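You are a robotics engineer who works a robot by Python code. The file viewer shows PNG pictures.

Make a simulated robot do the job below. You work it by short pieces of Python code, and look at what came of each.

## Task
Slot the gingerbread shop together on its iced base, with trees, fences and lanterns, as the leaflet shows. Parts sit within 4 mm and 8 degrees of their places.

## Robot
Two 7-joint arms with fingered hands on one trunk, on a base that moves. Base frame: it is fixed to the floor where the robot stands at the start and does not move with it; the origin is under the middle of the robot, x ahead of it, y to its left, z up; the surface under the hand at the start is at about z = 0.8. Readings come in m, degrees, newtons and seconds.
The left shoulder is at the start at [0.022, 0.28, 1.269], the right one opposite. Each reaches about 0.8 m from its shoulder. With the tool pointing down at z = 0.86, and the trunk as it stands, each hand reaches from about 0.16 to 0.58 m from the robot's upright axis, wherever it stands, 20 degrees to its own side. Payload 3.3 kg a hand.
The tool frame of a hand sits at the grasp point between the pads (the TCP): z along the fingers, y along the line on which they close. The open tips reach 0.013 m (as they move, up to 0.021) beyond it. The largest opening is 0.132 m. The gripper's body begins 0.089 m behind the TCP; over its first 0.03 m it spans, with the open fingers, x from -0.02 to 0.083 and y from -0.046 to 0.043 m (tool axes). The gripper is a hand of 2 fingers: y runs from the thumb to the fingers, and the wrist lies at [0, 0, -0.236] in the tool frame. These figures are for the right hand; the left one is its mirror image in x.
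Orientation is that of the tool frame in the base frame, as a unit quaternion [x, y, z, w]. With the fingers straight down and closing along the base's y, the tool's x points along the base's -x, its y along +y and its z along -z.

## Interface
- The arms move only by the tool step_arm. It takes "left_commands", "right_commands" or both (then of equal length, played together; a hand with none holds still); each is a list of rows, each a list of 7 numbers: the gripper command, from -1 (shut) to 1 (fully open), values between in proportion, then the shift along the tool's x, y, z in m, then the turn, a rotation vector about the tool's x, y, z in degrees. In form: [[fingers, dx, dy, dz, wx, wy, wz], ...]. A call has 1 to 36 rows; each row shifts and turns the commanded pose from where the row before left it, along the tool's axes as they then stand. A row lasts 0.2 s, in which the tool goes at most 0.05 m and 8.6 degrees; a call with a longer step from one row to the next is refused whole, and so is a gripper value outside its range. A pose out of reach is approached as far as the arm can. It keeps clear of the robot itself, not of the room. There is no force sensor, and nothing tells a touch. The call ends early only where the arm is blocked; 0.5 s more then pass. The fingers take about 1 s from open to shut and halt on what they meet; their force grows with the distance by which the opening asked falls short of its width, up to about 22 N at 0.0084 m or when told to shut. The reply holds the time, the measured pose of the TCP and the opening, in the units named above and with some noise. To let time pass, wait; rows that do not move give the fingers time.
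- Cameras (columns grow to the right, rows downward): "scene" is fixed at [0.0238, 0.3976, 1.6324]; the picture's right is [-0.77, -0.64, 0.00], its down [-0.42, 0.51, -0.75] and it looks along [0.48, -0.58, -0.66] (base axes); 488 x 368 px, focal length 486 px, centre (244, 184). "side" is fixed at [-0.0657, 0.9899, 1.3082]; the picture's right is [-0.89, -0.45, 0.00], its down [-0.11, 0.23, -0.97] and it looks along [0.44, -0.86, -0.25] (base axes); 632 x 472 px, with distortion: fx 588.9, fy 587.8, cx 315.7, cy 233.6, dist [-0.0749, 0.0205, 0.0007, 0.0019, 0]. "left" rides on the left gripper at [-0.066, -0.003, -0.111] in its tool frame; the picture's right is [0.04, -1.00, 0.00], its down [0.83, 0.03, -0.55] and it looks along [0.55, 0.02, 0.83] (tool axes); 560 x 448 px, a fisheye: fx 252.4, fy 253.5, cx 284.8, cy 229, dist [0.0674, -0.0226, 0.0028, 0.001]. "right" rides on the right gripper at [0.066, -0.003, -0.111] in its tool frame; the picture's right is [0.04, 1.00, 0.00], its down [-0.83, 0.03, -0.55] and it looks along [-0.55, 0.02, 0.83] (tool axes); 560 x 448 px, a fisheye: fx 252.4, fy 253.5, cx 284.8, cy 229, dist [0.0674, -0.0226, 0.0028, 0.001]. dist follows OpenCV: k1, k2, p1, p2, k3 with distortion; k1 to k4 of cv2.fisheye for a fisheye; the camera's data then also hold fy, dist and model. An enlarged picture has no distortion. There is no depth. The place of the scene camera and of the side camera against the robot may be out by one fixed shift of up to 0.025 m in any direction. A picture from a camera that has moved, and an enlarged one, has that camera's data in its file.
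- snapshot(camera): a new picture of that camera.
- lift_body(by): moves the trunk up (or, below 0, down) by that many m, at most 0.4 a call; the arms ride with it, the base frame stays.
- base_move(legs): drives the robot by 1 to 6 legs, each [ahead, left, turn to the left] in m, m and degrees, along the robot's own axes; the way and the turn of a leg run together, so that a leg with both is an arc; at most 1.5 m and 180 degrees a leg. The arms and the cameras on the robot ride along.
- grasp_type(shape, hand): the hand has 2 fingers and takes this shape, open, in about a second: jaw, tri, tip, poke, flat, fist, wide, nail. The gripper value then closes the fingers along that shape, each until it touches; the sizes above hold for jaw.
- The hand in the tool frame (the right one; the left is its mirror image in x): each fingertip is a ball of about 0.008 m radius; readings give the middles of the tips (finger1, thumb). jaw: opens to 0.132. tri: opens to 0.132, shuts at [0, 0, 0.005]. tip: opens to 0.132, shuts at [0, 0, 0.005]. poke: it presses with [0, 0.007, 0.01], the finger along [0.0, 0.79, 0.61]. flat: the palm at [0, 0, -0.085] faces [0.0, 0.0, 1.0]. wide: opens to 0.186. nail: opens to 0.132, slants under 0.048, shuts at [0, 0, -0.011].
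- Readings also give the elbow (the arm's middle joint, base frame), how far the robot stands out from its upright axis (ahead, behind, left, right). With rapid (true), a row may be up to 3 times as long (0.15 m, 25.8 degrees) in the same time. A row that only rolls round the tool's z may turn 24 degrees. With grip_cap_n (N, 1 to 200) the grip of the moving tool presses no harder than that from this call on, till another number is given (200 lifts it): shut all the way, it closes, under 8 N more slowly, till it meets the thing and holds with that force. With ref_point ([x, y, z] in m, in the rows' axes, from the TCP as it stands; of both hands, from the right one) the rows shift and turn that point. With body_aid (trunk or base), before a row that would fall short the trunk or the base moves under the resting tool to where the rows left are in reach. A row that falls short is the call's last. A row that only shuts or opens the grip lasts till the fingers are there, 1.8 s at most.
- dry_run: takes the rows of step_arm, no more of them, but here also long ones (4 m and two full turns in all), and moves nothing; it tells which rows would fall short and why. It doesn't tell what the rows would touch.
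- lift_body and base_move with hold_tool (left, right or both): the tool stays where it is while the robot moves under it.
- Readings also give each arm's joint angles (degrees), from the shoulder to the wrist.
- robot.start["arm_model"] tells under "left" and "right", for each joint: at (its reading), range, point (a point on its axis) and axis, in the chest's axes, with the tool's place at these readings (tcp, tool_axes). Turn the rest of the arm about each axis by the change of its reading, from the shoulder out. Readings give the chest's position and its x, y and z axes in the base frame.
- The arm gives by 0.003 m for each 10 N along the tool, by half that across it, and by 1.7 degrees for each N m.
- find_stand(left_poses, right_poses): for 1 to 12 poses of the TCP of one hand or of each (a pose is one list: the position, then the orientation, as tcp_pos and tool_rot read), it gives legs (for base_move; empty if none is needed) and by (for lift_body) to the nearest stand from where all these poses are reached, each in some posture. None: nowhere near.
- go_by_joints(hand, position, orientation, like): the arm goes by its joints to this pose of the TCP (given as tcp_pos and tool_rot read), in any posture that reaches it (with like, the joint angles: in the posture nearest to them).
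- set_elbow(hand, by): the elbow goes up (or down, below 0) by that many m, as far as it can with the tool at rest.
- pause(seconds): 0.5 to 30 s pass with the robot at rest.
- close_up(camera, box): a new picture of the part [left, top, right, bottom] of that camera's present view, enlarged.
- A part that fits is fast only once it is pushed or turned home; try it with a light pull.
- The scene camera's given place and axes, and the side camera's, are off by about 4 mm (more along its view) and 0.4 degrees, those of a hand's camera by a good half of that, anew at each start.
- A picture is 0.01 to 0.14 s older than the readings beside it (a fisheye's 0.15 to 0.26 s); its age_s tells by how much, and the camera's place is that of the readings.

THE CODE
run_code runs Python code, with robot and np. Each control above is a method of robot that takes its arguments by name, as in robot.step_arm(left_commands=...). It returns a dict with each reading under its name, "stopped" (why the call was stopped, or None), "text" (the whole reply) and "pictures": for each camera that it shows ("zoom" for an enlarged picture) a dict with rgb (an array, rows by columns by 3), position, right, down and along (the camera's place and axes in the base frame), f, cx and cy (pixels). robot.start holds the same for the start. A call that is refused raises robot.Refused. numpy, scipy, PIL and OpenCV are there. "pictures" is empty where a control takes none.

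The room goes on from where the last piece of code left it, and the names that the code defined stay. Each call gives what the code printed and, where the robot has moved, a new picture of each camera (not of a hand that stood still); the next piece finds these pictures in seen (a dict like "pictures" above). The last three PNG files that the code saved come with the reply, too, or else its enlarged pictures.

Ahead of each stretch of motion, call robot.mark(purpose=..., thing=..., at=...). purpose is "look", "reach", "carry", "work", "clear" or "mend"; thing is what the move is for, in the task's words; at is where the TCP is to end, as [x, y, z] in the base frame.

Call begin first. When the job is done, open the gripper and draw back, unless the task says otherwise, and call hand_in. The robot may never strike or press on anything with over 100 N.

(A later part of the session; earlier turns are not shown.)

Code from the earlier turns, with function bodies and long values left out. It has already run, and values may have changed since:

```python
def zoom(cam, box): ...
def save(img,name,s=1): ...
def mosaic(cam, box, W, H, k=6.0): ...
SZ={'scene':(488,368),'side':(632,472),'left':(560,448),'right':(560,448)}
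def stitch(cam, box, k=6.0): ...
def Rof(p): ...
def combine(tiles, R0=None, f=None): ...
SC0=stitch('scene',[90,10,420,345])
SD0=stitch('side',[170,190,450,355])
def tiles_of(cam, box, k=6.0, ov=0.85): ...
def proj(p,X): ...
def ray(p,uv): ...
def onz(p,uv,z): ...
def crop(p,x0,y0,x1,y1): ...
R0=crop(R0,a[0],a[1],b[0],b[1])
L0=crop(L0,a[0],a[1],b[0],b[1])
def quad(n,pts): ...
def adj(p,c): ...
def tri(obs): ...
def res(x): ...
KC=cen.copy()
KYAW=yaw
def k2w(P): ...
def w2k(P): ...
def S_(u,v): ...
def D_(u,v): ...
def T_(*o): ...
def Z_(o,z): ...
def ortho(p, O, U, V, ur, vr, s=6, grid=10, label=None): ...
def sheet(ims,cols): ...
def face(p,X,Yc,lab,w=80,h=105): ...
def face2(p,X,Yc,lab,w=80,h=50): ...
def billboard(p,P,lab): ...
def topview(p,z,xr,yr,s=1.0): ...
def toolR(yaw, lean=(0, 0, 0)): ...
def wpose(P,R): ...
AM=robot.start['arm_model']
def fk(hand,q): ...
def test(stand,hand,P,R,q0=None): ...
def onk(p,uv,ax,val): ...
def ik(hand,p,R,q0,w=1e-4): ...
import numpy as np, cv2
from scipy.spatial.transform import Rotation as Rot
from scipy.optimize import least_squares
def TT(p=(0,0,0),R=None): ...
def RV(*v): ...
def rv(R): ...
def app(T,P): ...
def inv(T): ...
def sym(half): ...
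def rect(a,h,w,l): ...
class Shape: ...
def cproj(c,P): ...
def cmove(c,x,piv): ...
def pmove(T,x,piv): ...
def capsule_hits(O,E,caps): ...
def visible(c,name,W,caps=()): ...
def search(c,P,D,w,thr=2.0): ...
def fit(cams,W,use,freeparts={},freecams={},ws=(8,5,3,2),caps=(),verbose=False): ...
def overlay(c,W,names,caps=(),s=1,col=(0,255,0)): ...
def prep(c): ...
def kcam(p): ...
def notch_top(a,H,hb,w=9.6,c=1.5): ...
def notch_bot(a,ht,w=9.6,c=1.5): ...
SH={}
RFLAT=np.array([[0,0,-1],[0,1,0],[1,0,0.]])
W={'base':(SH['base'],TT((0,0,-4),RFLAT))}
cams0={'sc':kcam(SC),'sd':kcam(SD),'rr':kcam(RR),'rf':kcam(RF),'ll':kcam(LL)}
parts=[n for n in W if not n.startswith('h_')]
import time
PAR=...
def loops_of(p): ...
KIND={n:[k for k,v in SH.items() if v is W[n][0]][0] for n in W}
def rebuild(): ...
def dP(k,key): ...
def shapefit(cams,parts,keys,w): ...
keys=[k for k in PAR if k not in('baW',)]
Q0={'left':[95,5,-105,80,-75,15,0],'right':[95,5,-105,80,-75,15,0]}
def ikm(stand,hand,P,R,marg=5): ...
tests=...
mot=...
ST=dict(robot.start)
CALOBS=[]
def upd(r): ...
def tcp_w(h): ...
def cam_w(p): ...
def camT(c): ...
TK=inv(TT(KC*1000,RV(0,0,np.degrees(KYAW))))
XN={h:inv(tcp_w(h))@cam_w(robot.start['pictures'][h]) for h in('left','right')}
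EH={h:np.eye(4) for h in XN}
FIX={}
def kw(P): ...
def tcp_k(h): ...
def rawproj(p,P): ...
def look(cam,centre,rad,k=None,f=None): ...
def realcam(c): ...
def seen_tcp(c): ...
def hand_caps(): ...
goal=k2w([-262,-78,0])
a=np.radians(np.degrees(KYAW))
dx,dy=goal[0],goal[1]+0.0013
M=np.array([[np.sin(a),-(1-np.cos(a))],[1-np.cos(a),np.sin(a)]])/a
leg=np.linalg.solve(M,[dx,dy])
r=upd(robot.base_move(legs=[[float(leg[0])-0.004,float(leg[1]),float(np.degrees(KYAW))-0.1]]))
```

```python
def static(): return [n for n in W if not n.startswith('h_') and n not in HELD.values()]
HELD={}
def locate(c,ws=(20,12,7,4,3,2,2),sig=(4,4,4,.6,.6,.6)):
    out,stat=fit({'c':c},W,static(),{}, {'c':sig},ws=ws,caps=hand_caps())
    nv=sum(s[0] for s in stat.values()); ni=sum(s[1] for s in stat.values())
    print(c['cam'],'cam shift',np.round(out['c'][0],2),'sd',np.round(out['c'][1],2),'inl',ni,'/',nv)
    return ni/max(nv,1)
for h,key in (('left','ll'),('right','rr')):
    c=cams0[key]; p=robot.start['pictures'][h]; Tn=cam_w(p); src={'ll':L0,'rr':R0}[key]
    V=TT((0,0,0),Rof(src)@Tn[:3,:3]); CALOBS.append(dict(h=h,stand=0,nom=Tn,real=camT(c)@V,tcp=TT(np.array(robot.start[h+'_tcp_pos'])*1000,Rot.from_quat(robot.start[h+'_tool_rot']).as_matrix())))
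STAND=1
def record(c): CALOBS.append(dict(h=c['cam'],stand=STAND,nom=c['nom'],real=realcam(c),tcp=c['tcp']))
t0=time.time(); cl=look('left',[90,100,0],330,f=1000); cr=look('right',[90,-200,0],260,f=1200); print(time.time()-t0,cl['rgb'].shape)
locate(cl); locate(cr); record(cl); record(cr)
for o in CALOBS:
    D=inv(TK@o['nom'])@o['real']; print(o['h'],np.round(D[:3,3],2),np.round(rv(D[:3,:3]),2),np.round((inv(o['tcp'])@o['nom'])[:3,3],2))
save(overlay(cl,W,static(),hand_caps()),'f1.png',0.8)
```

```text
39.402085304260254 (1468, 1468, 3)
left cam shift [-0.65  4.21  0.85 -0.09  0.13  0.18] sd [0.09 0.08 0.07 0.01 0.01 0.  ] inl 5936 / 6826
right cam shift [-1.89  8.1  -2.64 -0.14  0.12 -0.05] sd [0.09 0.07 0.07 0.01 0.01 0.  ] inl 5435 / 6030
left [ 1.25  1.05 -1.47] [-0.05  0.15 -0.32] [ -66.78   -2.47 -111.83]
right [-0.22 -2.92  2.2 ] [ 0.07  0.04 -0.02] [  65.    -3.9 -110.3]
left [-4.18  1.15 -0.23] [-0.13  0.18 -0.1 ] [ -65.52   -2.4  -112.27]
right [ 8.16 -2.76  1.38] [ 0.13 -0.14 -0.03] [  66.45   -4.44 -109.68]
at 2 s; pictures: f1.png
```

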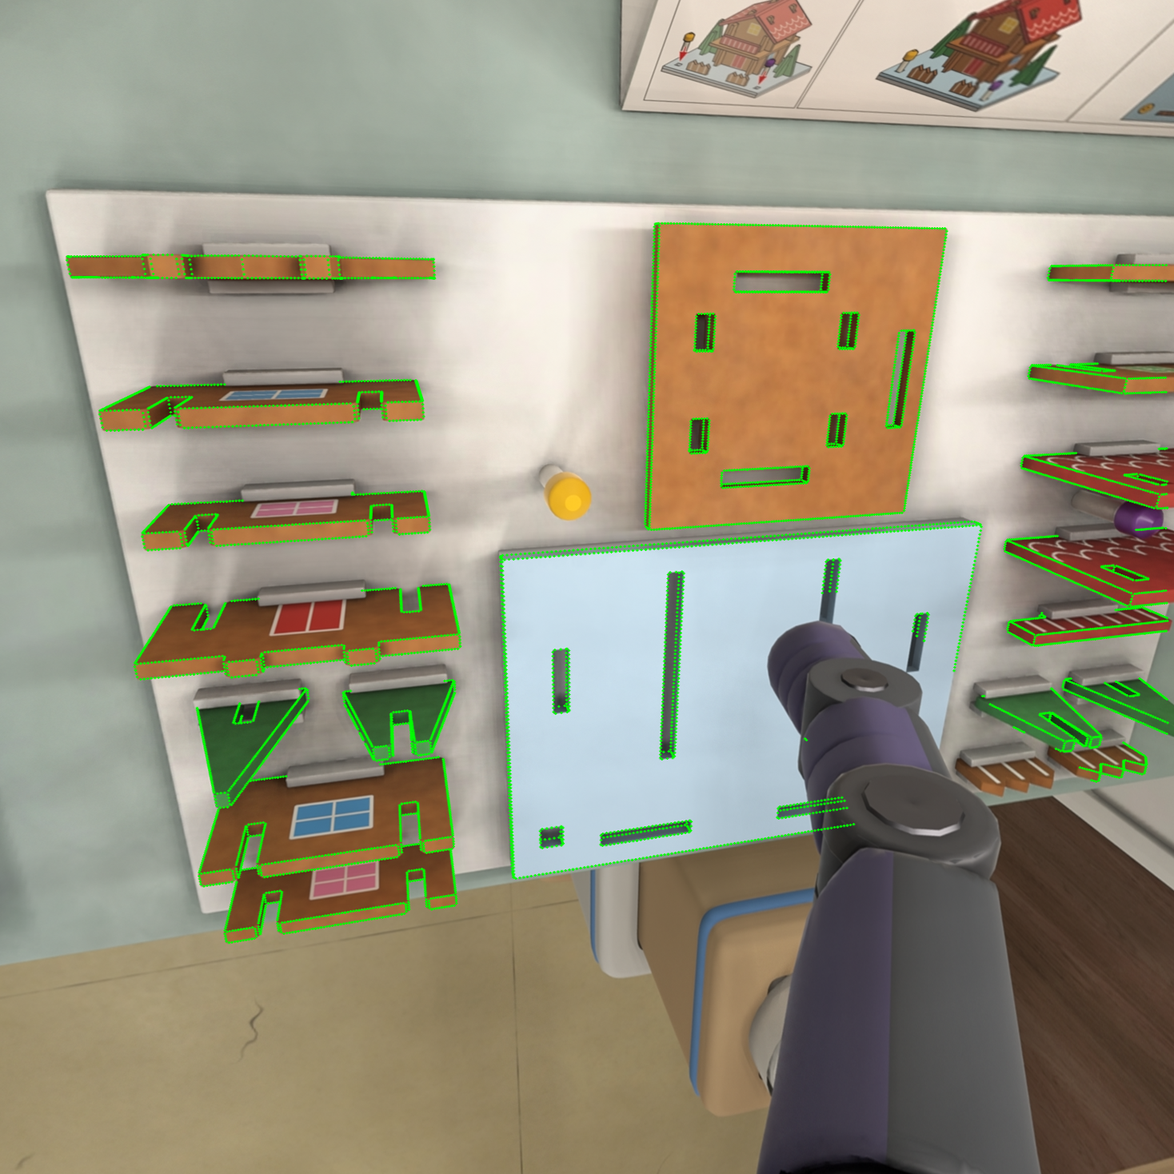

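```python
mot2=r'''
from scipy.spatial.transform import Slerp
def X6(x): return TT(x[:3],RV(x[3:6]))
def V6(T): return np.r_[T[:3,3],rv(T[:3,:3])]
TK0=TK.copy() if 'TK0' not in globals() else TK0
def calibrate(show=True):
    global TK
    ns=STAND+1
    def f(x):
        E={'left':X6(x[:6]),'right':X6(x[6:12])}; K=x[12:].reshape(ns,6); r=[x[:3]/2,x[3:6]/.25,x[6:9]/2,x[9:12]/.25,K[0]/[5,5,5,.1,.1,.5]]
        for s in range(1,ns): r.append((K[s]-K[s-1])/[20,20,.3,.03,.03,1])
        for o in CALOBS:
            P=X6(K[o['stand']])@TK0@o['nom']@E[o['h']]; r.append(V6(inv(P)@o['real'])/[.5,.5,.5,.1,.1,.1])
        return np.concatenate(r)
    s=least_squares(f,np.zeros(12+6*ns),loss='soft_l1',f_scale=2); x=s.x
    EH['left']=X6(x[:6]); EH['right']=X6(x[6:12]); TK=X6(x[-6:])@TK0
    for h in XN:
        XN[h]=X6(np.mean([V6(inv(o['tcp'])@o['nom']) for o in CALOBS if o['h']==h],0))
    if show: print('EH',np.round(x[:6],2),np.round(x[6:12],2),'TK',np.round(x[-6:],2),'last res',np.round(s.fun[-6:]*[.5,.5,.5,.1,.1,.1],2))
GAP={'left':132.,'right':132.}; MAXG={'left':132.,'right':132.}; NOW={}; INHAND={}
def now(h): return NOW[h] if h in NOW else tcp_k(h)
def wp(T,gap=None,v=42,w=7.5,n=0): return dict(T=T,gap=gap,v=v,w=w,n=n)
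def plan(h,wps,smooth=1.6):
    T=now(h); g=GAP[h]; ts=[0]; Ts=[T]; gs=[g]
    for q in wps:
        T2=q['T']; D=inv(T)@T2; rr=rv(D[:3,:3]); wmax=q['w']
        dt=max(np.linalg.norm(D[:3,3])/q['v'],np.linalg.norm(rr)/wmax,q['n'],0.01)
        g=g if q['gap'] is None else q['gap']; ts.append(ts[-1]+dt); Ts.append(T2); gs.append(g); T=T2
    n=int(np.ceil(ts[-1]+smooth-0.05)); ts=np.array(ts)*(n-smooth)/ts[-1] if n>smooth else np.array(ts)*0.01/ts[-1]
    sl=Slerp(ts,Rot.from_matrix([t[:3,:3] for t in Ts])); P=np.array([t[:3,3] for t in Ts]); out=[]
    for i in range(1,n+1):
        u=np.clip(i-np.linspace(0,smooth,9),0,ts[-1])
        out.append((TT([np.interp(u,ts,P[:,k]).mean() for k in range(3)],sl(u).mean().as_matrix()),float(np.interp(u,ts,gs).mean())))
    out[-1]=(Ts[-1],gs[-1])
    return out
def rows_of(h,path):
    T=now(h); R=[]
    for T2,g in path:
        D=inv(T)@T2; R.append([float(np.clip(2*g/MAXG[h]-1,-1,1)),*map(float,D[:3,3]/1000),*map(float,rv(D[:3,:3]))]); T=T2
    return R
def finger_pts(g):
    y=g/2+8; t=np.clip((y-8)/66,0,1.5)
    return np.array([[y,5],[y+1-3*t,-18],[y+9-17*t,-43],[24,-85]])
def hand_balls(h,g):
    B=[]; F=finger_pts(g); rad=[8.5,10.5,12,12]
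    for s in(1,-1):
        for i in range(3):
            for u in np.linspace(0,1,5): p=F[i]*(1-u)+F[i+1]*u; B.append([0,s*p[0],p[1],rad[i]*(1-u)+rad[i+1]*u])
    for y in(-24,0,24):
        for z in(-108,-130): B.append([0,y,z,23])
    sx=1 if h=='right' else -1
    B+=[[sx*68,-3,-113,17],[sx*78,-3,-128,18],[sx*45,0,-125,10],[0,0,-165,36],[0,0,-200,32],[0,0,-236,44]]
    return np.array(B,float)
def clearance(h,path,skip=()):
    res={}; prev=now(h); pg=GAP[h]
    for i,(T2,g) in enumerate(path):
        for u in (0.5,1):
            T=prev@X6(V6(inv(prev)@T2)*u); gg=pg+(g-pg)*u
            B=hand_balls(h,max(gg,ST[h+'_finger_gap']*1000 if h in HELD else 0)); sets=[('hand',app(T,B[:,:3]),B[:,3])]
            if h in HELD: sets.append(('part',app(T@INHAND[h],W[HELD[h]][0].P[::2]),0))
            for lab,P,rad in sets:
                for n,(sh,Tn) in list(W.items())+list(EXTRA.items()):
                    if n in skip or n==HELD.get(h): continue
                    d=(sh.sdf(app(inv(Tn),P))-rad).min()
                    if d<res.get((lab,n),(12,0))[0]: res[lab,n]=(round(float(d),1),i)
        prev=T2; pg=g
    return res
def go(paths,dry=False,skip=(),**kw_):
    n=max(len(p) for p in paths.values()); a={}
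    for h,p in paths.items():
        R=rows_of(h,p); R+=[[R[-1][0],0,0,0,0,0,0]]*(n-len(R)); a[h+'_commands']=R
    if dry:
        for h,p in paths.items(): print(h,len(p),'rows; near:',clearance(h,p,skip))
        d=robot.dry_run(**a); print(d['text']); return d
    r=upd(robot.step_arm(**a,**kw_))
    for h,p in paths.items():
        GAP[h]=p[-1][1]; NOW[h]=p[-1][0]
        if h in HELD: W[HELD[h]]=(W[HELD[h]][0],NOW[h]@INHAND[h])
        print(h,'off aim (kit)',np.round(tcp_k(h)[:3,3]-NOW[h][:3,3],1),np.round(rv(tcp_k(h)[:3,:3]@NOW[h][:3,:3].T),2),'gap',ST[h+'_finger_gap'],'q',ST[h+'_joint angles'],'chest z',ST['chest position'][2])
    return r
def mark(p,thing,T): robot.mark(purpose=p,thing=thing,at=[float(v) for v in kw(T[:3,3])])
def up(T,dz,dx=0,dy=0): return TT((dx,dy,dz))@T
'''
open('mot2.py','w').write(mot2); exec(mot2)
SH['lan']=Shape([sym([(6.5,0),(6.5,35),(10.5,37),(10.5,52),(4,59)])],t=20)
EXTRA={'yellow':(SH['lan'],TT((149.7,119.5,-17.5))),'purple':(SH['lan'],TT((115,-233,-17.5))),'board':(Shape([sym([(340,-290),(340,120)])],t=10,step=50),TT((0,0,-22.5),RFLAT))}
calibrate()
print(np.round(V6(tcp_k('left')),1))
G=TT((198.2,250.2,47),toolR(90))
p=plan('left',[wp(up(G,55),gap=30)])
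d=go({'left':p},dry=True)
```

```text
EH [ 1.21  0.51 -2.06 -0.09  0.16 -0.17] [ 1.18 -1.65  1.38  0.1  -0.07 -0.02] TK [-1.18  6.28 -0.87  0.   -0.   -0.03] last res [ 0.65  0.39 -0.1   0.03 -0.06 -0.04]
[ 184.9  205.1  295.1   -0.  -179.8   -0.4]
left 14 rows; near: {}
every row is in reach
left fingertips at the last pose, as now bent (base frame): [[0.533, -0.007, 0.925], [0.682, 0.003, 0.926]]
at 2 s; pictures: scene, side
```

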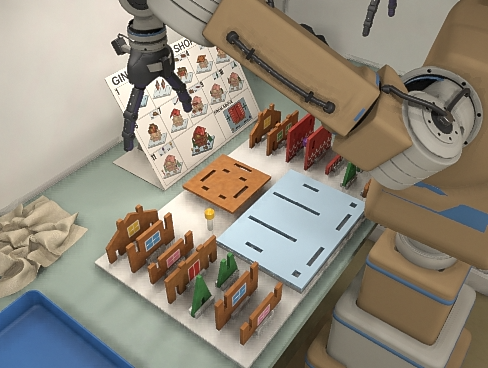

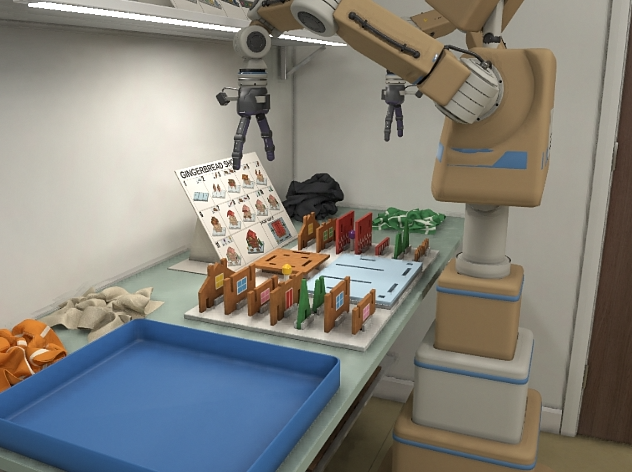

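```python
mark('reach','first side wall with the blue window',G)
r=go({'left':p})
def own(h,rad=170):
    T=tcp_k(h); c=look(h,app(T,[0,0,45]),rad,f=800); q=locate(c); record(c); calibrate()
    S=seen_tcp(c); print('seen tcp',np.round(S[:3,3],2),'vs aim',np.round(S[:3,3]-now(h)[:3,3],2),np.round(rv(S[:3,:3]@now(h)[:3,:3].T),2))
    return c,S
c,S=own('left')
im=overlay(c,W,static(),hand_caps())
for t in ST['left_fingertips']:
    P=app(S,np.array(t)*1000); u=cproj(c,P); cv2.circle(im,tuple(u.astype(int).tolist()),int(8*c['f']/((P-c['p'])@c['R'][2])),(255,0,0),1)
print(ST['left_fingertips'])
save(im[400:1400,300:1300],'f1.png')
cs=look('side',S[:3,3]+[0,0,30],110); save(cs['rgb'],'f2.png')
```

```text
left off aim (kit) [-1.5  2.8 -0.1] [-0.17 -0.16 -0.07] gap 0.0286 q [99.5, 31.0, -117.3, 73.5, -69.8, 13.5, -46.9] chest z 1.2671
left cam shift [-2.15  0.61  0.19  0.1   0.16  0.04] sd [0.05 0.07 0.07 0.01 0.02 0.01] inl 1082 / 3407
EH [ 0.67 -0.19 -3.01 -0.01  0.1  -0.16] [ 1.83 -1.27  1.78  0.04 -0.09  0.03] TK [-2.67  5.49 -0.88 -0.01  0.07  0.03] last res [-0.08  0.05 -0.1   0.03 -0.03 -0.05]
seen tcp [195.65 252.45 101.17] vs aim [-2.55  2.25 -0.83] [-0.19 -0.08  0.06]
[[-0.0001, 0.0228, 0.005], [0.0002, -0.0231, 0.0049]]
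at 6 s; pictures: scene, left, side, f1.png, f2.png
```

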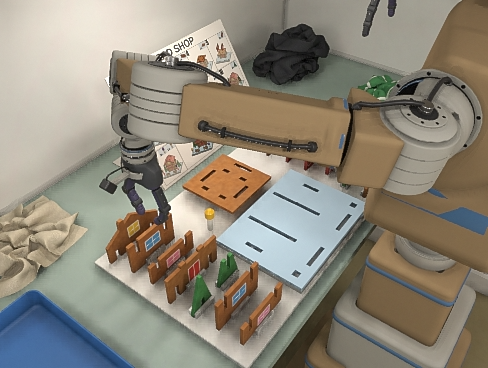

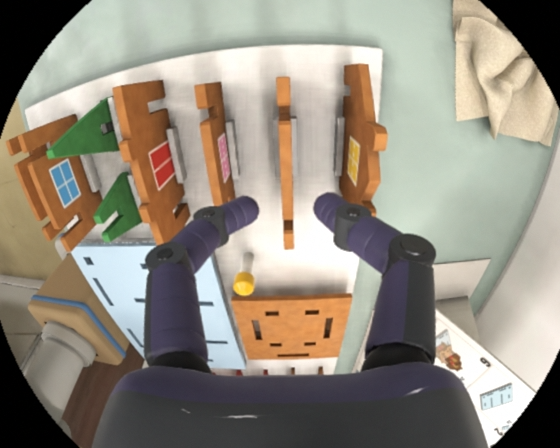

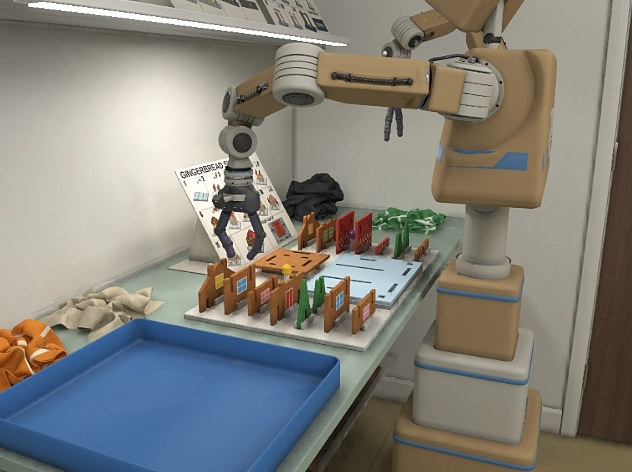

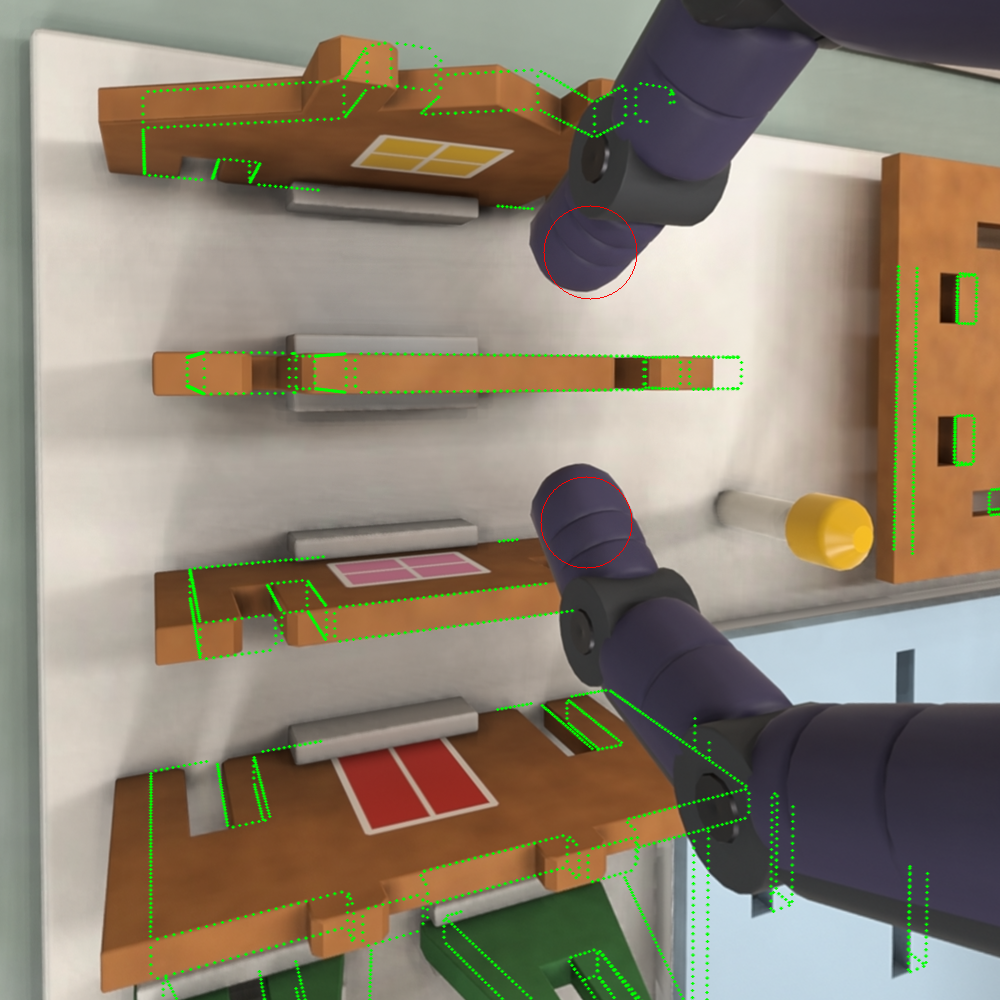

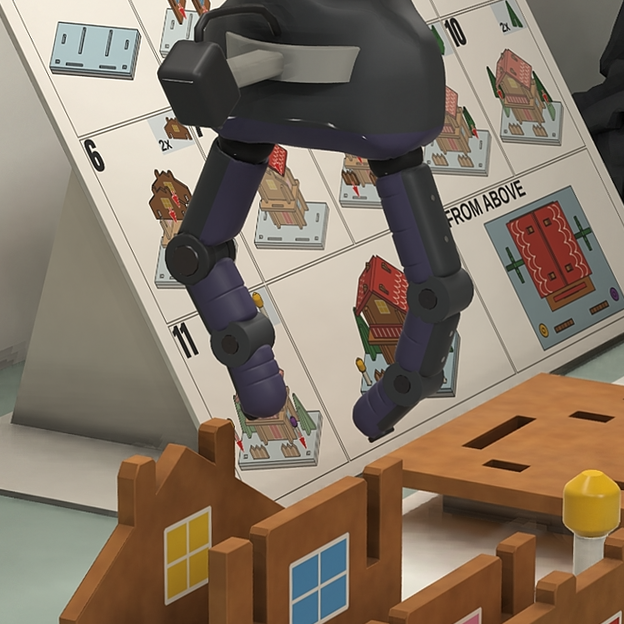

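```python
CALOBS.pop(); calibrate()
def shrink(c,s):
    q=dict(c); q['rgb']=cv2.resize(c['rgb'],None,fx=s,fy=s,interpolation=cv2.INTER_AREA); q['f']=c['f']*s; q['c']=c['c']*s; return prep(q)
def coarse(c,rng=12,step=2):
    q=shrink(c,0.25); g=cv2.GaussianBlur(q['g'],(0,0),1.0); gx=cv2.Sobel(g,cv2.CV_32F,1,0)/8; gy=cv2.Sobel(g,cv2.CV_32F,0,1)/8
    caps=hand_caps(); P=[];D=[]
    for n in static():
        i=visible(q,n,W,caps); sh,T=W[n]; P.append(app(T,sh.P[i])); D.append(sh.D[i]@T[:3,:3].T)
    P=np.vstack(P)[::2]; D=np.vstack(D)[::2]; t=cproj(q,P+D)-cproj(q,P); t/=np.linalg.norm(t,axis=1,keepdims=True)+1e-9; best=(-1,None)
    for dx in np.arange(-rng,rng+.1,step):
        for dy in np.arange(-rng,rng+.1,step):
            for dz in(-3,0,3):
                u=(cproj(q,P-[dx,dy,dz])-0.5).astype(np.float32)[None]
                a=cv2.remap(gx,u[...,0],u[...,1],1)[0]; b=cv2.remap(gy,u[...,0],u[...,1],1)[0]
                s=np.minimum(np.linalg.norm(-a*t[:,1:]+b*t[:,:1],axis=1),10).sum()
                if s>best[0]: best=(s,np.array([dx,dy,dz]))
    c['p']=c['p']+best[1]; return best[1]
def locate(c,ws=(10,7,4,3,2,2),sig=(4,4,4,.6,.6,.6),quiet=False):
    p0=c['p'].copy(); coarse(c)
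    out,stat=fit({'c':c},W,static(),{}, {'c':sig},ws=ws,caps=hand_caps())
    nv=sum(s[0] for s in stat.values()); ni=sum(s[1] for s in stat.values())
    print(c['cam'],'cam shift',np.round(c['p']-p0,2),np.round(out['c'][0][3:],2),'sd',np.round(out['c'][1][[0,1,2]],2),'inl',ni,'/',nv)
    return ni/max(nv,1)
locate(c); record(c)
S=seen_tcp(c); print(np.round(S[:3,3],2),np.round(rv(S[:3,:3]@G[:3,:3].T),2), tcp_k('left')[:3,3])
for o in CALOBS:
    D=o['real']@inv(TK0@o['nom']); print(o['h'],o['stand'],np.round(o['real'][:3,3]-(TK0@o['nom'])[:3,3],2),np.round(rv(D[:3,:3]),2),np.round((inv(o['tcp'])@o['nom'])[:3,3],2))
print(ST['text'])
csc=look('scene',S[:3,3]+[0,0,30],110)
def planeview(c,T,ur,vr,s=5,U=(0,1,0),V=(0,0,-1),O=(0,0,0)):
    us=np.arange(ur[0],ur[1],1/s)+0.5/s; vs=np.arange(vr[1],vr[0],-1/s)-0.5/s
    P=app(T,np.array(O,float)+us[None,:,None]*np.array(U,float)+vs[:,None,None]*np.array(V,float)); uv=(cproj(c,P)-0.5).astype(np.float32)
    im=(255*(cv2.remap(c['rgb'],uv[...,0],uv[...,1],cv2.INTER_CUBIC)/255.)**0.7).astype(np.uint8); ov=im.copy()
    for u in np.arange(np.ceil(ur[0]/10)*10,ur[1],10):
        x=int((u-ur[0])*s); cv2.line(ov,(x,0),(x,im.shape[0]),(0,255,255),1)
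        for i_ in(im,ov): cv2.putText(i_,str(int(u)),(x+2,12),0,0.35,(255,0,0),1)
    for v in np.arange(np.ceil(vr[0]/10)*10,vr[1],10):
        y=int((vr[1]-v)*s); cv2.line(ov,(0,y),(im.shape[1],y),(0,255,255),1)
        for i_ in(im,ov): cv2.putText(i_,str(int(v)),(2,y-2),0,0.35,(255,0,0),1)
    return cv2.addWeighted(im,0.65,ov,0.35,0)
save(sheet([planeview(x,S,(-75,75),(-20,95),4) for x in(cs,csc,c)],3),'f1.png')
```

```text
EH [ 1.21  0.51 -2.06 -0.09  0.16 -0.17] [ 1.18 -1.65  1.38  0.1  -0.07 -0.02] TK [-1.18  6.28 -0.87  0.   -0.   -0.03] last res [ 0.65  0.39 -0.1   0.03 -0.06 -0.04]
left cam shift [-0.1  -8.23  0.29] [-0.06 -0.08 -0.01] sd [0.04 0.03 0.04] inl 2481 / 3181
[195.45 245.32 101.59] [-0.2  -0.14  0.04] [196.7036 253.046  101.9294]
left 0 [-0.19 -1.24  1.8 ] [0.05 0.04 0.35] [ -66.78   -2.47 -111.83]
right 0 [-1.22 -0.19 -3.45] [0.02 0.07 0.04] [  65.    -3.9 -110.3]
left 1 [-0.65  4.21  0.85] [-0.09  0.13  0.18] [ -65.52   -2.4  -112.27]
right 1 [-1.89  8.1  -2.64] [-0.14  0.12 -0.05] [  66.45   -4.44 -109.68]
left 1 [-2.02 -0.79  1.63] [-0.05  0.04  0.23] [ -66.12   -3.33 -111.18]
time: 6.3
left_tcp_pos: [0.6064, -0.0011, 0.9293]
left_tool_rot: [0.73, -0.684, 0.002, 0.0]
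left_finger_gap: 0.0286
left_shape: jaw
left_fingertips: [[-0.0001, 0.0228, 0.005], [0.0002, -0.0231, 0.0049]]
left_joint angles: [99.5, 31.0, -117.3, 73.5, -69.8, 13.5, -46.9]
left_elbow: [0.4166, 0.0698, 1.2962]
right_tcp_pos: [0.5197, -0.7055, 1.1234]
right_tool_rot: [-0.032, 0.999, 0.0, -0.001]
right_finger_gap: 0.132
right_shape: jaw
right_fingertips: [[-0.0008, 0.0732, 0.0052], [-0.0003, -0.0735, 0.0046]]
right_joint angles: [-20.1, 142.0, 24.6, 116.7, -58.9, 38.4, 59.0]
right_elbow: [0.3243, -0.797, 1.4783]
left joints allow a turn about the tool's z of: [140.0, -220.0]
trunk travel left (down, up): [-0.55, 0.211]
robot x, y, heading: [0.1667, -0.3586, 4.1]
stands out: [0.53, 0.307, 0.484, 0.525]
chest position: [0.1708, -0.3557, 1.2671]
chest axes: [[0.9977, 0.0666, -0.0144], [-0.0666, 0.9978, 0.0003], [0.0143, 0.0007, 0.9999]]
at 6 s; pictures: f1.png
```

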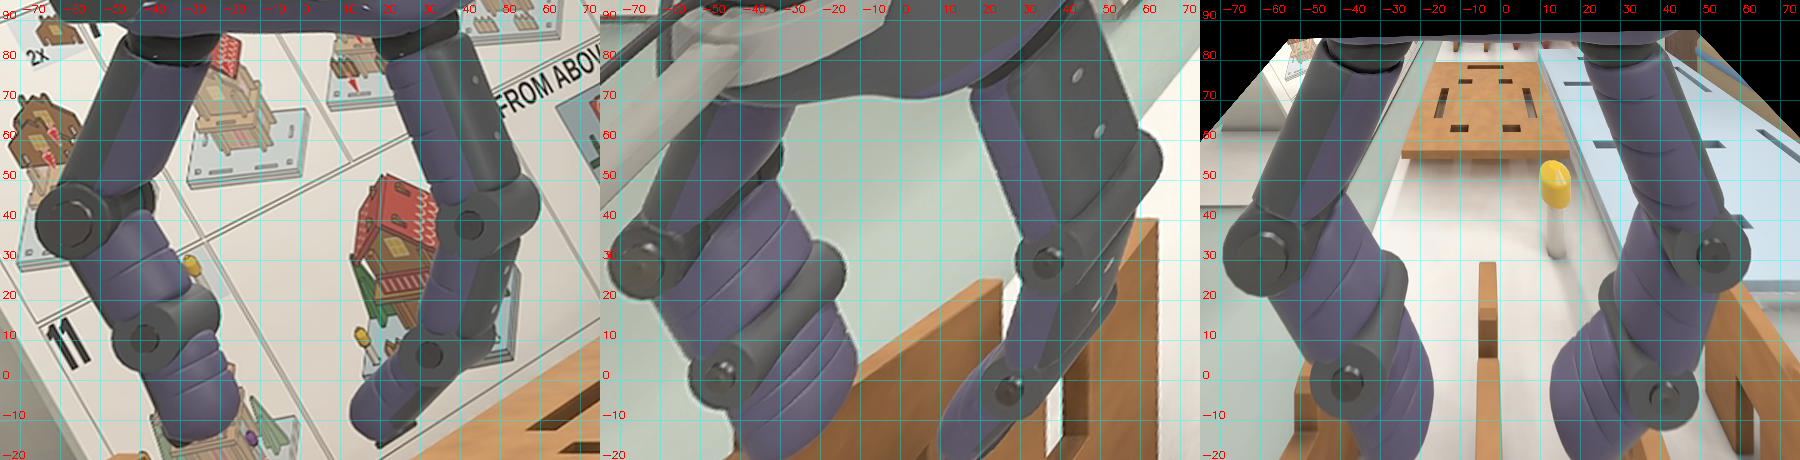

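```python
del CALOBS[2:4]
src=open('mot2.py').read()
exec(src[src.index('def calibrate'):src.index("GAP={")].replace('[20,20,.3,.03,.03,1]','[1.0,1.0,.3,.03,.03,.1]'))
calibrate()
def finger_pts(g):
    y=g/2+8; ys=[8,23,74,101]
    return np.array([[y,5],[np.interp(y,ys,[25,37,72,90]),np.interp(y,ys,[-9,-12,-18,-28])],[np.interp(y,ys,[46,53,60,68]),np.interp(y,ys,[-39,-41,-45,-50])],[31,-85]])
def hand_balls(h,g):
    B=[]; F=finger_pts(g); rad=[8.3,9.5,10.5,11]
    for s in(1,-1):
        for i in range(3):
            for u in np.linspace(0,1,6): p=F[i]*(1-u)+F[i+1]*u; B.append([0,s*p[0],p[1],rad[i]*(1-u)+rad[i+1]*u])
    for y in(-24,0,24):
        for z in(-108,-130): B.append([0,y,z,23])
    sx=1 if h=='right' else -1
    B+=[[sx*68,-3,-113,17],[sx*78,-3,-128,18],[sx*45,0,-125,10],[0,0,-165,36],[0,0,-200,32],[0,0,-236,44]]
    return np.array(B,float)
def hand_caps():
    o=[]
    for h in('left','right'):
        T=tcp_k(h); F=finger_pts(ST[h+'_finger_gap']*1000)
        for s in(1,-1):
            Q=[app(T,[0,s*a,b]) for a,b in F]
            o+=[(Q[0],Q[1],11),(Q[1],Q[2],13),(Q[2],Q[3],14),(app(T,[0,s*24,-105]),app(T,[0,s*20,-140]),24)]
        o.append((app(T,[0,0,-165]),app(T,[0,0,-240]),40))
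    return o
S=seen_tcp(c); print(np.round(S[:3,3],2),tcp_k('left')[:3,3])
v=planeview(c,S,(-30,30),(-25,25),8,U=(0,1,0),V=(1,0,0),O=(0,0,5)); save(v,'f1.png')
NOW['left']=S
G=TT((198.2,250.3,52),toolR(90))
p=plan('left',[wp(up(G,25),gap=22,v=20),wp(G,gap=20,v=14)])
print(clearance('left',p))
```

```text
EH [-0.55  0.5  -2.49 -0.06  0.11 -0.22] [ 1.49 -1.54  1.82  0.06  0.   -0.01] TK [-1.33 -1.69 -0.89  0.02 -0.    0.01] last res [-0.08  0.05  0.01 -0.02 -0.03  0.02]
[196.73 244.75 101.75] [196.3483 245.1878 102.0194]
{('hand', 'blue1'): (5.8, 4), ('hand', 'gableL'): (2.0, 4)}
at 6 s; pictures: f1.png
```

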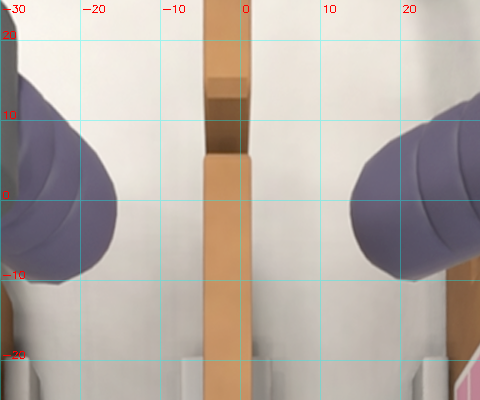

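```python
G=TT((197.4,250.3,54),toolR(90))
p=plan('left',[wp(up(G,25),gap=19,v=20),wp(G,gap=18,v=14)])
print(clearance('left',p))
p+=[(G,0)]
r=go({'left':p})
print(ST['time'],ST['left_fingertips'])
def measure(h,part,fixed=('scene','side'),other=False,rad=None,sigp=(2,2,2,1.5,1.5,1.5),show=None,ownrad=170):
    """locate the cameras on the standing things, then fit the part"""
    sh,T=W[part]; cen=app(T,sh.box.mean(0)); cams={}; rad=rad or 125
    c=look(h,app(tcp_k(h),[0,0,45]),ownrad,f=800); cams[h]=c
    for f_ in fixed: cams[f_]=look(f_,cen,rad)
    if other: o='left' if h=='right' else 'right'; cams[o]=look(o,cen,rad+25)
    keep=HELD.get(h); HELD[h]=part
    locate(c); record(c); calibrate(False); S=seen_tcp(c)
    if keep==part: W[part]=(sh,S@INHAND[h])
    for k in cams:
        if k==h: continue
        if k in XN: locate(cams[k])
        else:
            o_,st=fit({'c':cams[k]},W,static(),{},{'c':[.05,.05,.05,.02,.02,.02]},ws=(3,2,2),caps=hand_caps())
    T0=W[part][1].copy(); caps=hand_caps()
    out,stat=fit(cams,W,[part],{part:sigp},{},ws=(12,8,5,3,2,2),caps=caps)
    if keep is None: del HELD[h]
    T=W[part][1]; print(part,'at',np.round(T[:3,3],2),'moved',np.round(out[part][0],2),'sd',np.round(out[part][1],2),{k[0]:(v[1],v[0],round(v[2],2)) for k,v in stat.items()})
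    print(' tcp seen',np.round(S[:3,3],2),'vs aim',np.round(S[:3,3]-now(h)[:3,3],2),np.round(rv(S[:3,:3]@now(h)[:3,:3].T),2))
    NOW[h]=S; CAMS.clear(); CAMS.update(cams)
    if keep==part: 
        D=inv(S)@T; print(' slip in hand',np.round(app(D,sh.box.mean(0))-app(INHAND[h],sh.box.mean(0)),2),np.round(rv(D[:3,:3]@INHAND[h][:3,:3].T),2)); INHAND[h]=D
    if show: showpart(part,show)
    return S,T
CAMS={}
def showpart(part,px=450,name='f1.png',extra=(),ov=True):
    ims=[]; sh,T=W[part]
    for k,c in CAMS.items():
        im=overlay(c,W,[part,*extra],hand_caps()) if ov else c['rgb']; u=cproj(c,app(T,sh.box)); m=(u.min(0)+u.max(0))/2; r=(u.max(0)-u.min(0)).max()*0.62
        A=np.array([[1,0,r-m[0]],[0,1,r-m[1]]]); im=cv2.warpAffine(im,A,(int(2*r),int(2*r))); ims.append(cv2.resize(im,(px,px),interpolation=cv2.INTER_AREA))
    save(sheet(ims,len(ims)),name)
S,T=measure('left','blue1',show=500)
print(np.round(rv(T[:3,:3]),2),'in tool',np.round(V6(inv(S)@T),2))
```

```text
{('hand', 'blue1'): (4.1, 4), ('hand', 'gableL'): (4.3, 4)}
left off aim (kit) [-1.6 -1.9  1.4] [-0.14  0.   -0.03] gap 0.0026 q [93.2, 29.9, -118.6, 68.9, -64.7, 11.5, -48.9] chest z 1.2671
8.9 [[-0.0001, 0.009, 0.005], [0.0008, -0.0089, 0.0037]]
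left cam shift [0.87 0.53 0.35] [-0.05  0.02  0.  ] sd [0.04 0.03 0.03] inl 1439 / 1960
blue1 at [198.92 250.19 -16.79] moved [-0.24  0.05  0.64 -0.22 -1.49 -0.05] sd [0.03 0.04 0.05 0.05 0.05 0.02] {'left': (296, 474, 0.52), 'scene': (366, 395, 0.31), 'side': (308, 330, 0.39)}
 tcp seen [196.56 249.26  54.97] vs aim [-0.84 -1.04  0.97] [-0.15 -0.1  -0.02]
[-0.19 -1.48 -0.03] in tool [  -1.11   -2.23   71.77 -126.62  126.6     1.58]
at 9 s; pictures: scene, left, side, f1.png
```

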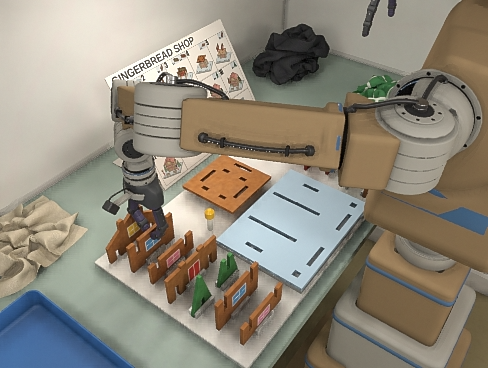

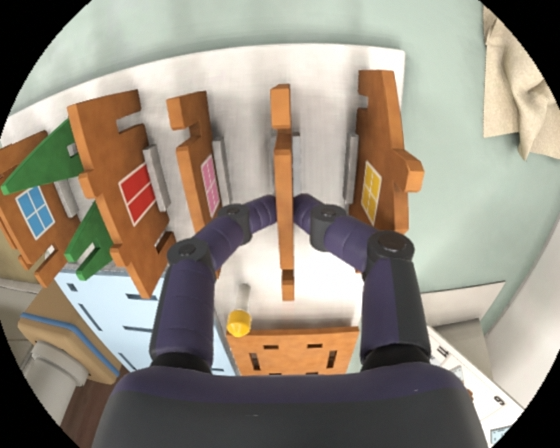

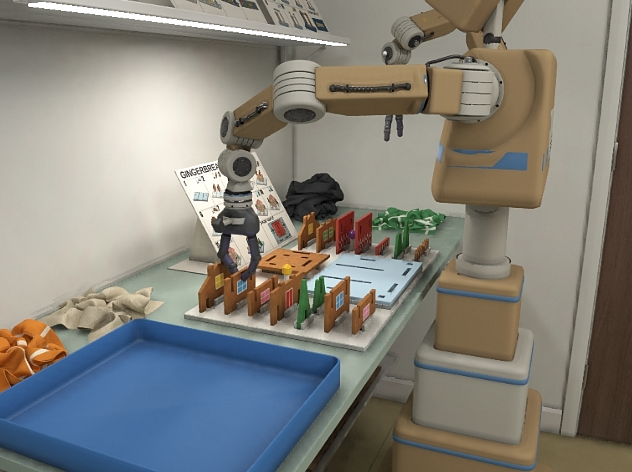

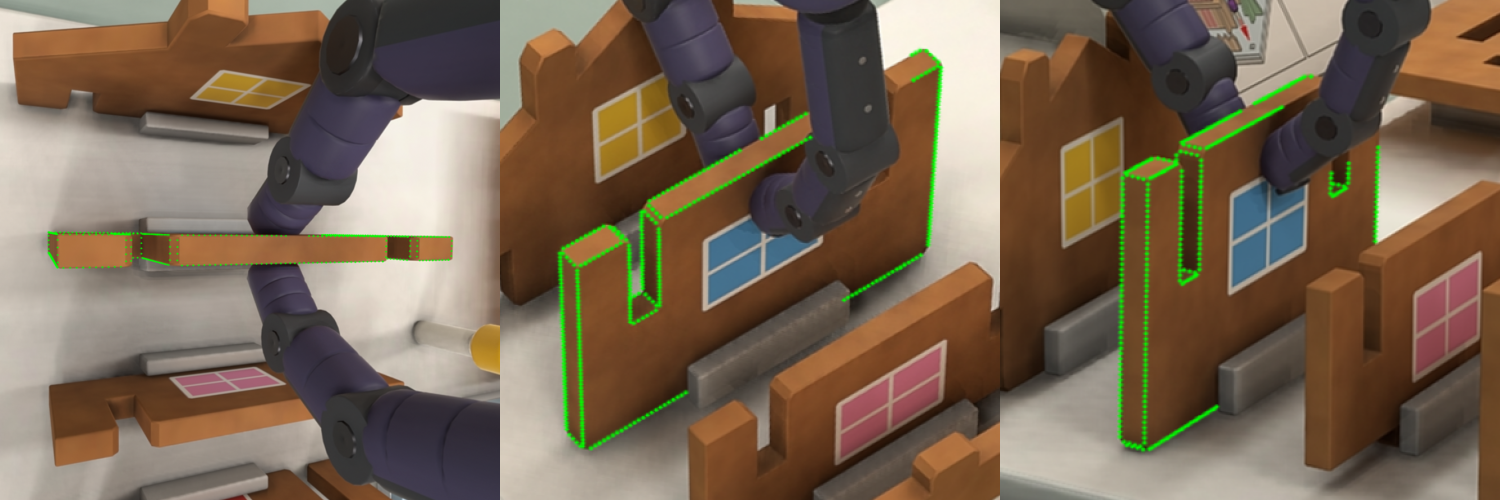

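```python
HELD['left']='blue1'; INHAND['left']=inv(S)@T
GOAL={'blue1':TT((30,-50,-7.8),RV(0,0,90)),'blue2':TT((30,50,-7.8),RV(0,0,90))}
def tool_for(h,Tpart): return Tpart@inv(INHAND[h])
def blend(A,B,u,p=None):
    T=A@X6(V6(inv(A)@B)*u)
    if p is not None: T[:3,3]=p
    return T
H=tool_for('left',up(GOAL['blue1'],16))
p=plan('left',[wp(up(S,20),v=14),wp(up(S,75),v=30),wp(blend(S,H,0.5,(125,100,145))),wp(up(H,35)),wp(H,v=20)])
print(clearance('left',p)); print(robot.dry_run(left_commands=rows_of('left',p))['text'],len(p))
```

```text
{('hand', 'gableL'): (9.9, 0), ('part', 'h_blue1'): (-4.4, 0), ('part', 'board'): (2.7, 0), ('part', 'base'): (8.3, 18)}
every row is in reach
left fingertips at the last pose, as now bent (base frame): [[0.463, -0.316, 0.903], [0.462, -0.298, 0.903]] 19
at 9 s; pictures: scene, side
```

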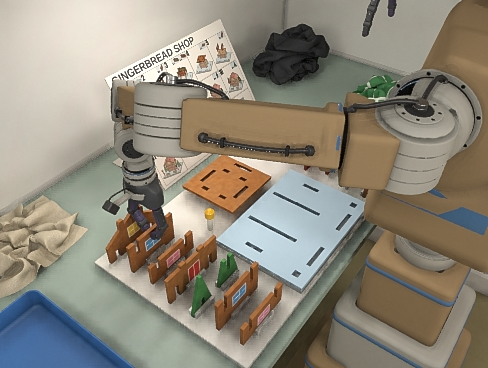

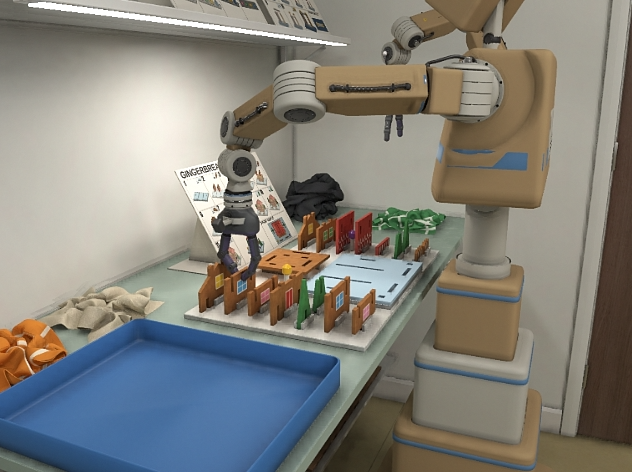

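```python
def safe_go(h,p,okpairs=(),minc=3,hold=0,**k):
    p=p+[p[-1]]*hold
    cl=clearance(h,p); own_=HELD.get(h)
    bad={a:b for a,b in cl.items() if b[0]<minc and a not in okpairs and a[1] not in okpairs and not(a[0]=='part' and a[1] in('h_'+str(own_),'board'))}
    print(len(p),'rows; near',cl)
    assert not bad,('too near',bad)
    d=robot.dry_run(**{h+'_commands':rows_of(h,p)}); assert 'every row is in reach' in d['text'],d['text']
    return go({h:p},**k)
def err(part):
    sh,T=W[part]; Gp=GOAL[part]; print(' error to goal: origin',np.round(T[:3,3]-Gp[:3,3],2),'rot',np.round(rv(T[:3,:3]@Gp[:3,:3].T),2))
mark('carry','first side wall with the blue window',tool_for('left',GOAL['blue1']))
r=safe_go('left',p)
S,T=measure('left','blue1',show=450,sigp=(3,3,3,3,3,3)); err('blue1'); print(ST['left_fingertips'])
```

```text
19 rows; near {('hand', 'gableL'): (9.9, 0), ('part', 'h_blue1'): (-4.4, 0), ('part', 'board'): (2.7, 0), ('part', 'base'): (8.3, 18)}
left off aim (kit) [1.6 0.3 1.1] [ 0.03  0.21 -0.09] gap 0.0027 q [95.8, -5.4, -109.0, 98.7, -68.6, 1.9, 103.5] chest z 1.2661
left cam shift [-1.13 -2.43  3.53] [-0.01  0.05  0.06] sd [0.04 0.04 0.03] inl 2170 / 2519
blue1 at [ 30.69 -50.95  10.12] moved [-0.81  0.56 -1.83  0.44 -0.11 -0.28] sd [0.04 0.03 0.04 0.07 0.05 0.03] {'left': (195, 511, 0.43), 'scene': (368, 469, 0.44), 'side': (463, 515, 0.44)}
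 tcp seen [ 32.77 -52.37  83.75] vs aim [ 1.6  -1.87  3.75] [ 0.04  0.14 -0.06]
 slip in hand [-0.81 -0.6   1.82] [0.44 0.1  0.28]
 error to goal: origin [ 0.69 -0.95 17.92] rot [ 0.49  0.02 -0.33]
[[-0.0001, 0.009, 0.005], [0.0008, -0.0089, 0.0037]]
at 13 s; pictures: scene, left, side, f1.png
```

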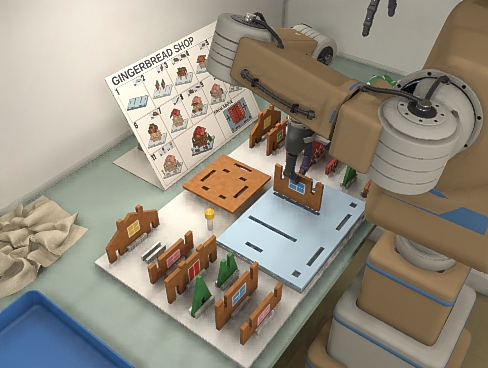

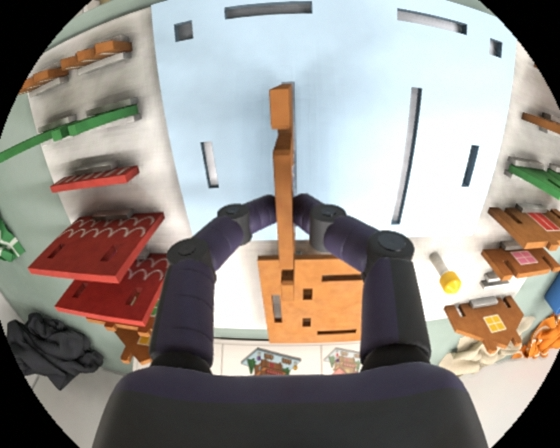

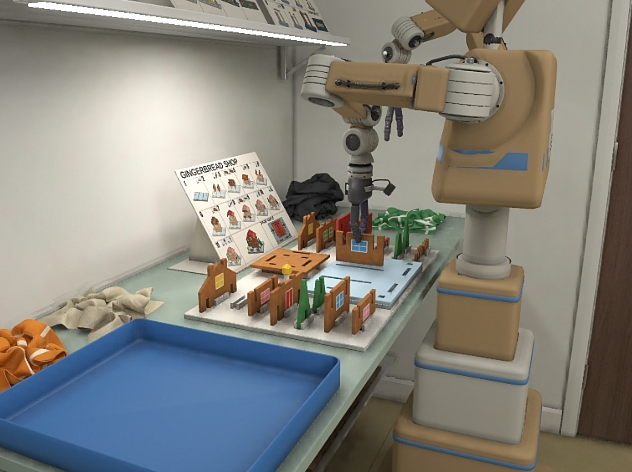

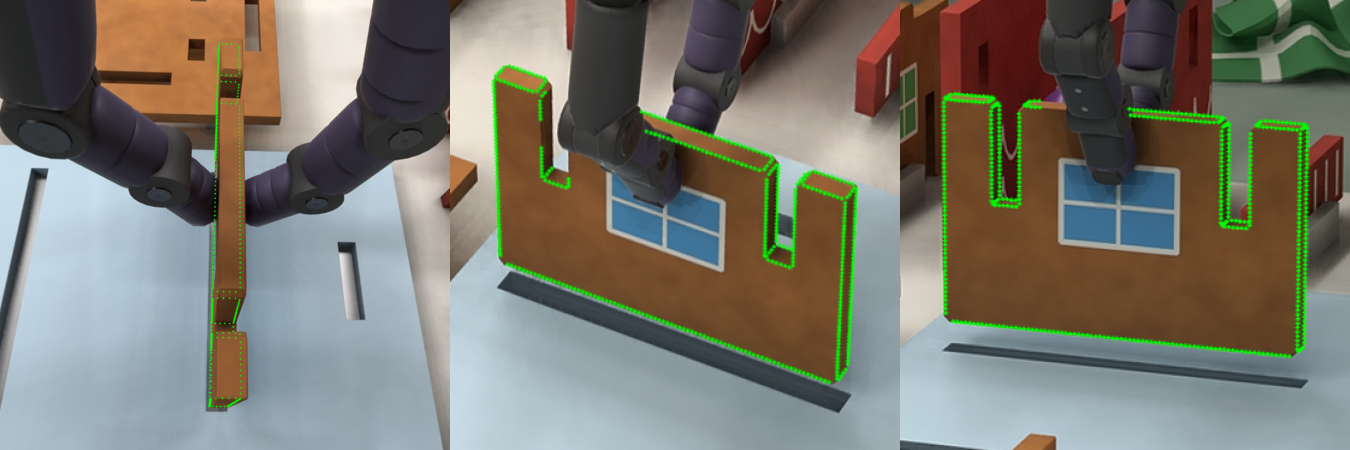

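```python
CALOBS.pop()
upd(robot.pause(seconds=0.5))
S,T=measure('left','blue1',sigp=(3,3,3,3,3,3)); err('blue1')
for o in CALOBS: print(o['h'],np.round(V6(inv(TK@o['nom']@EH[o['h']])@o['real']),2))
calibrate(); print('in tool',np.round(app(INHAND['left'],[0,0,67]),2))
```

```text
left cam shift [-0.97 -0.63 -0.71] [ 0.01 -0.1   0.03] sd [0.04 0.04 0.03] inl 2140 / 2464
blue1 at [ 30.7  -50.98   9.07] moved [-0.64 -0.11  1.95  0.35  0.2  -0.23] sd [0.04 0.04 0.04 0.07 0.04 0.03] {'left': (202, 510, 0.85), 'scene': (404, 471, 0.48), 'side': (447, 516, 0.52)}
 tcp seen [ 33.44 -52.43  80.74] vs aim [ 0.66 -0.06 -3.  ] [-0.07 -0.09 -0.08]
 slip in hand [-0.64  0.16 -1.94] [ 0.35 -0.21  0.22]
 error to goal: origin [ 0.7  -0.98 16.87] rot [ 0.76  0.14 -0.64]
left [-1.19  1.37  0.9  -0.01  0.05 -0.07]
right [ 1.04 -0.63 -0.22  0.01  0.03 -0.04]
left [-0.21  0.09  0.34  0.02 -0.02  0.03]
left [ 0.71 -0.26 -0.29 -0.01 -0.   -0.  ]
left [-0.38 -0.06 -0.28 -0.01  0.01 -0.04]
EH [-0.9  -0.65 -3.68 -0.06  0.05 -0.19] [ 2.32 -1.41  1.95  0.08 -0.02  0.08] TK [-0.52 -3.46 -0.84 -0.01 -0.02  0.07] last res [-0.38 -0.06 -0.28 -0.01  0.01 -0.04]
in tool [-2.57 -0.66  4.67]
at 14 s; pictures: scene, side, 282_zoom.png, 283_zoom.png, 284_zoom.png
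```

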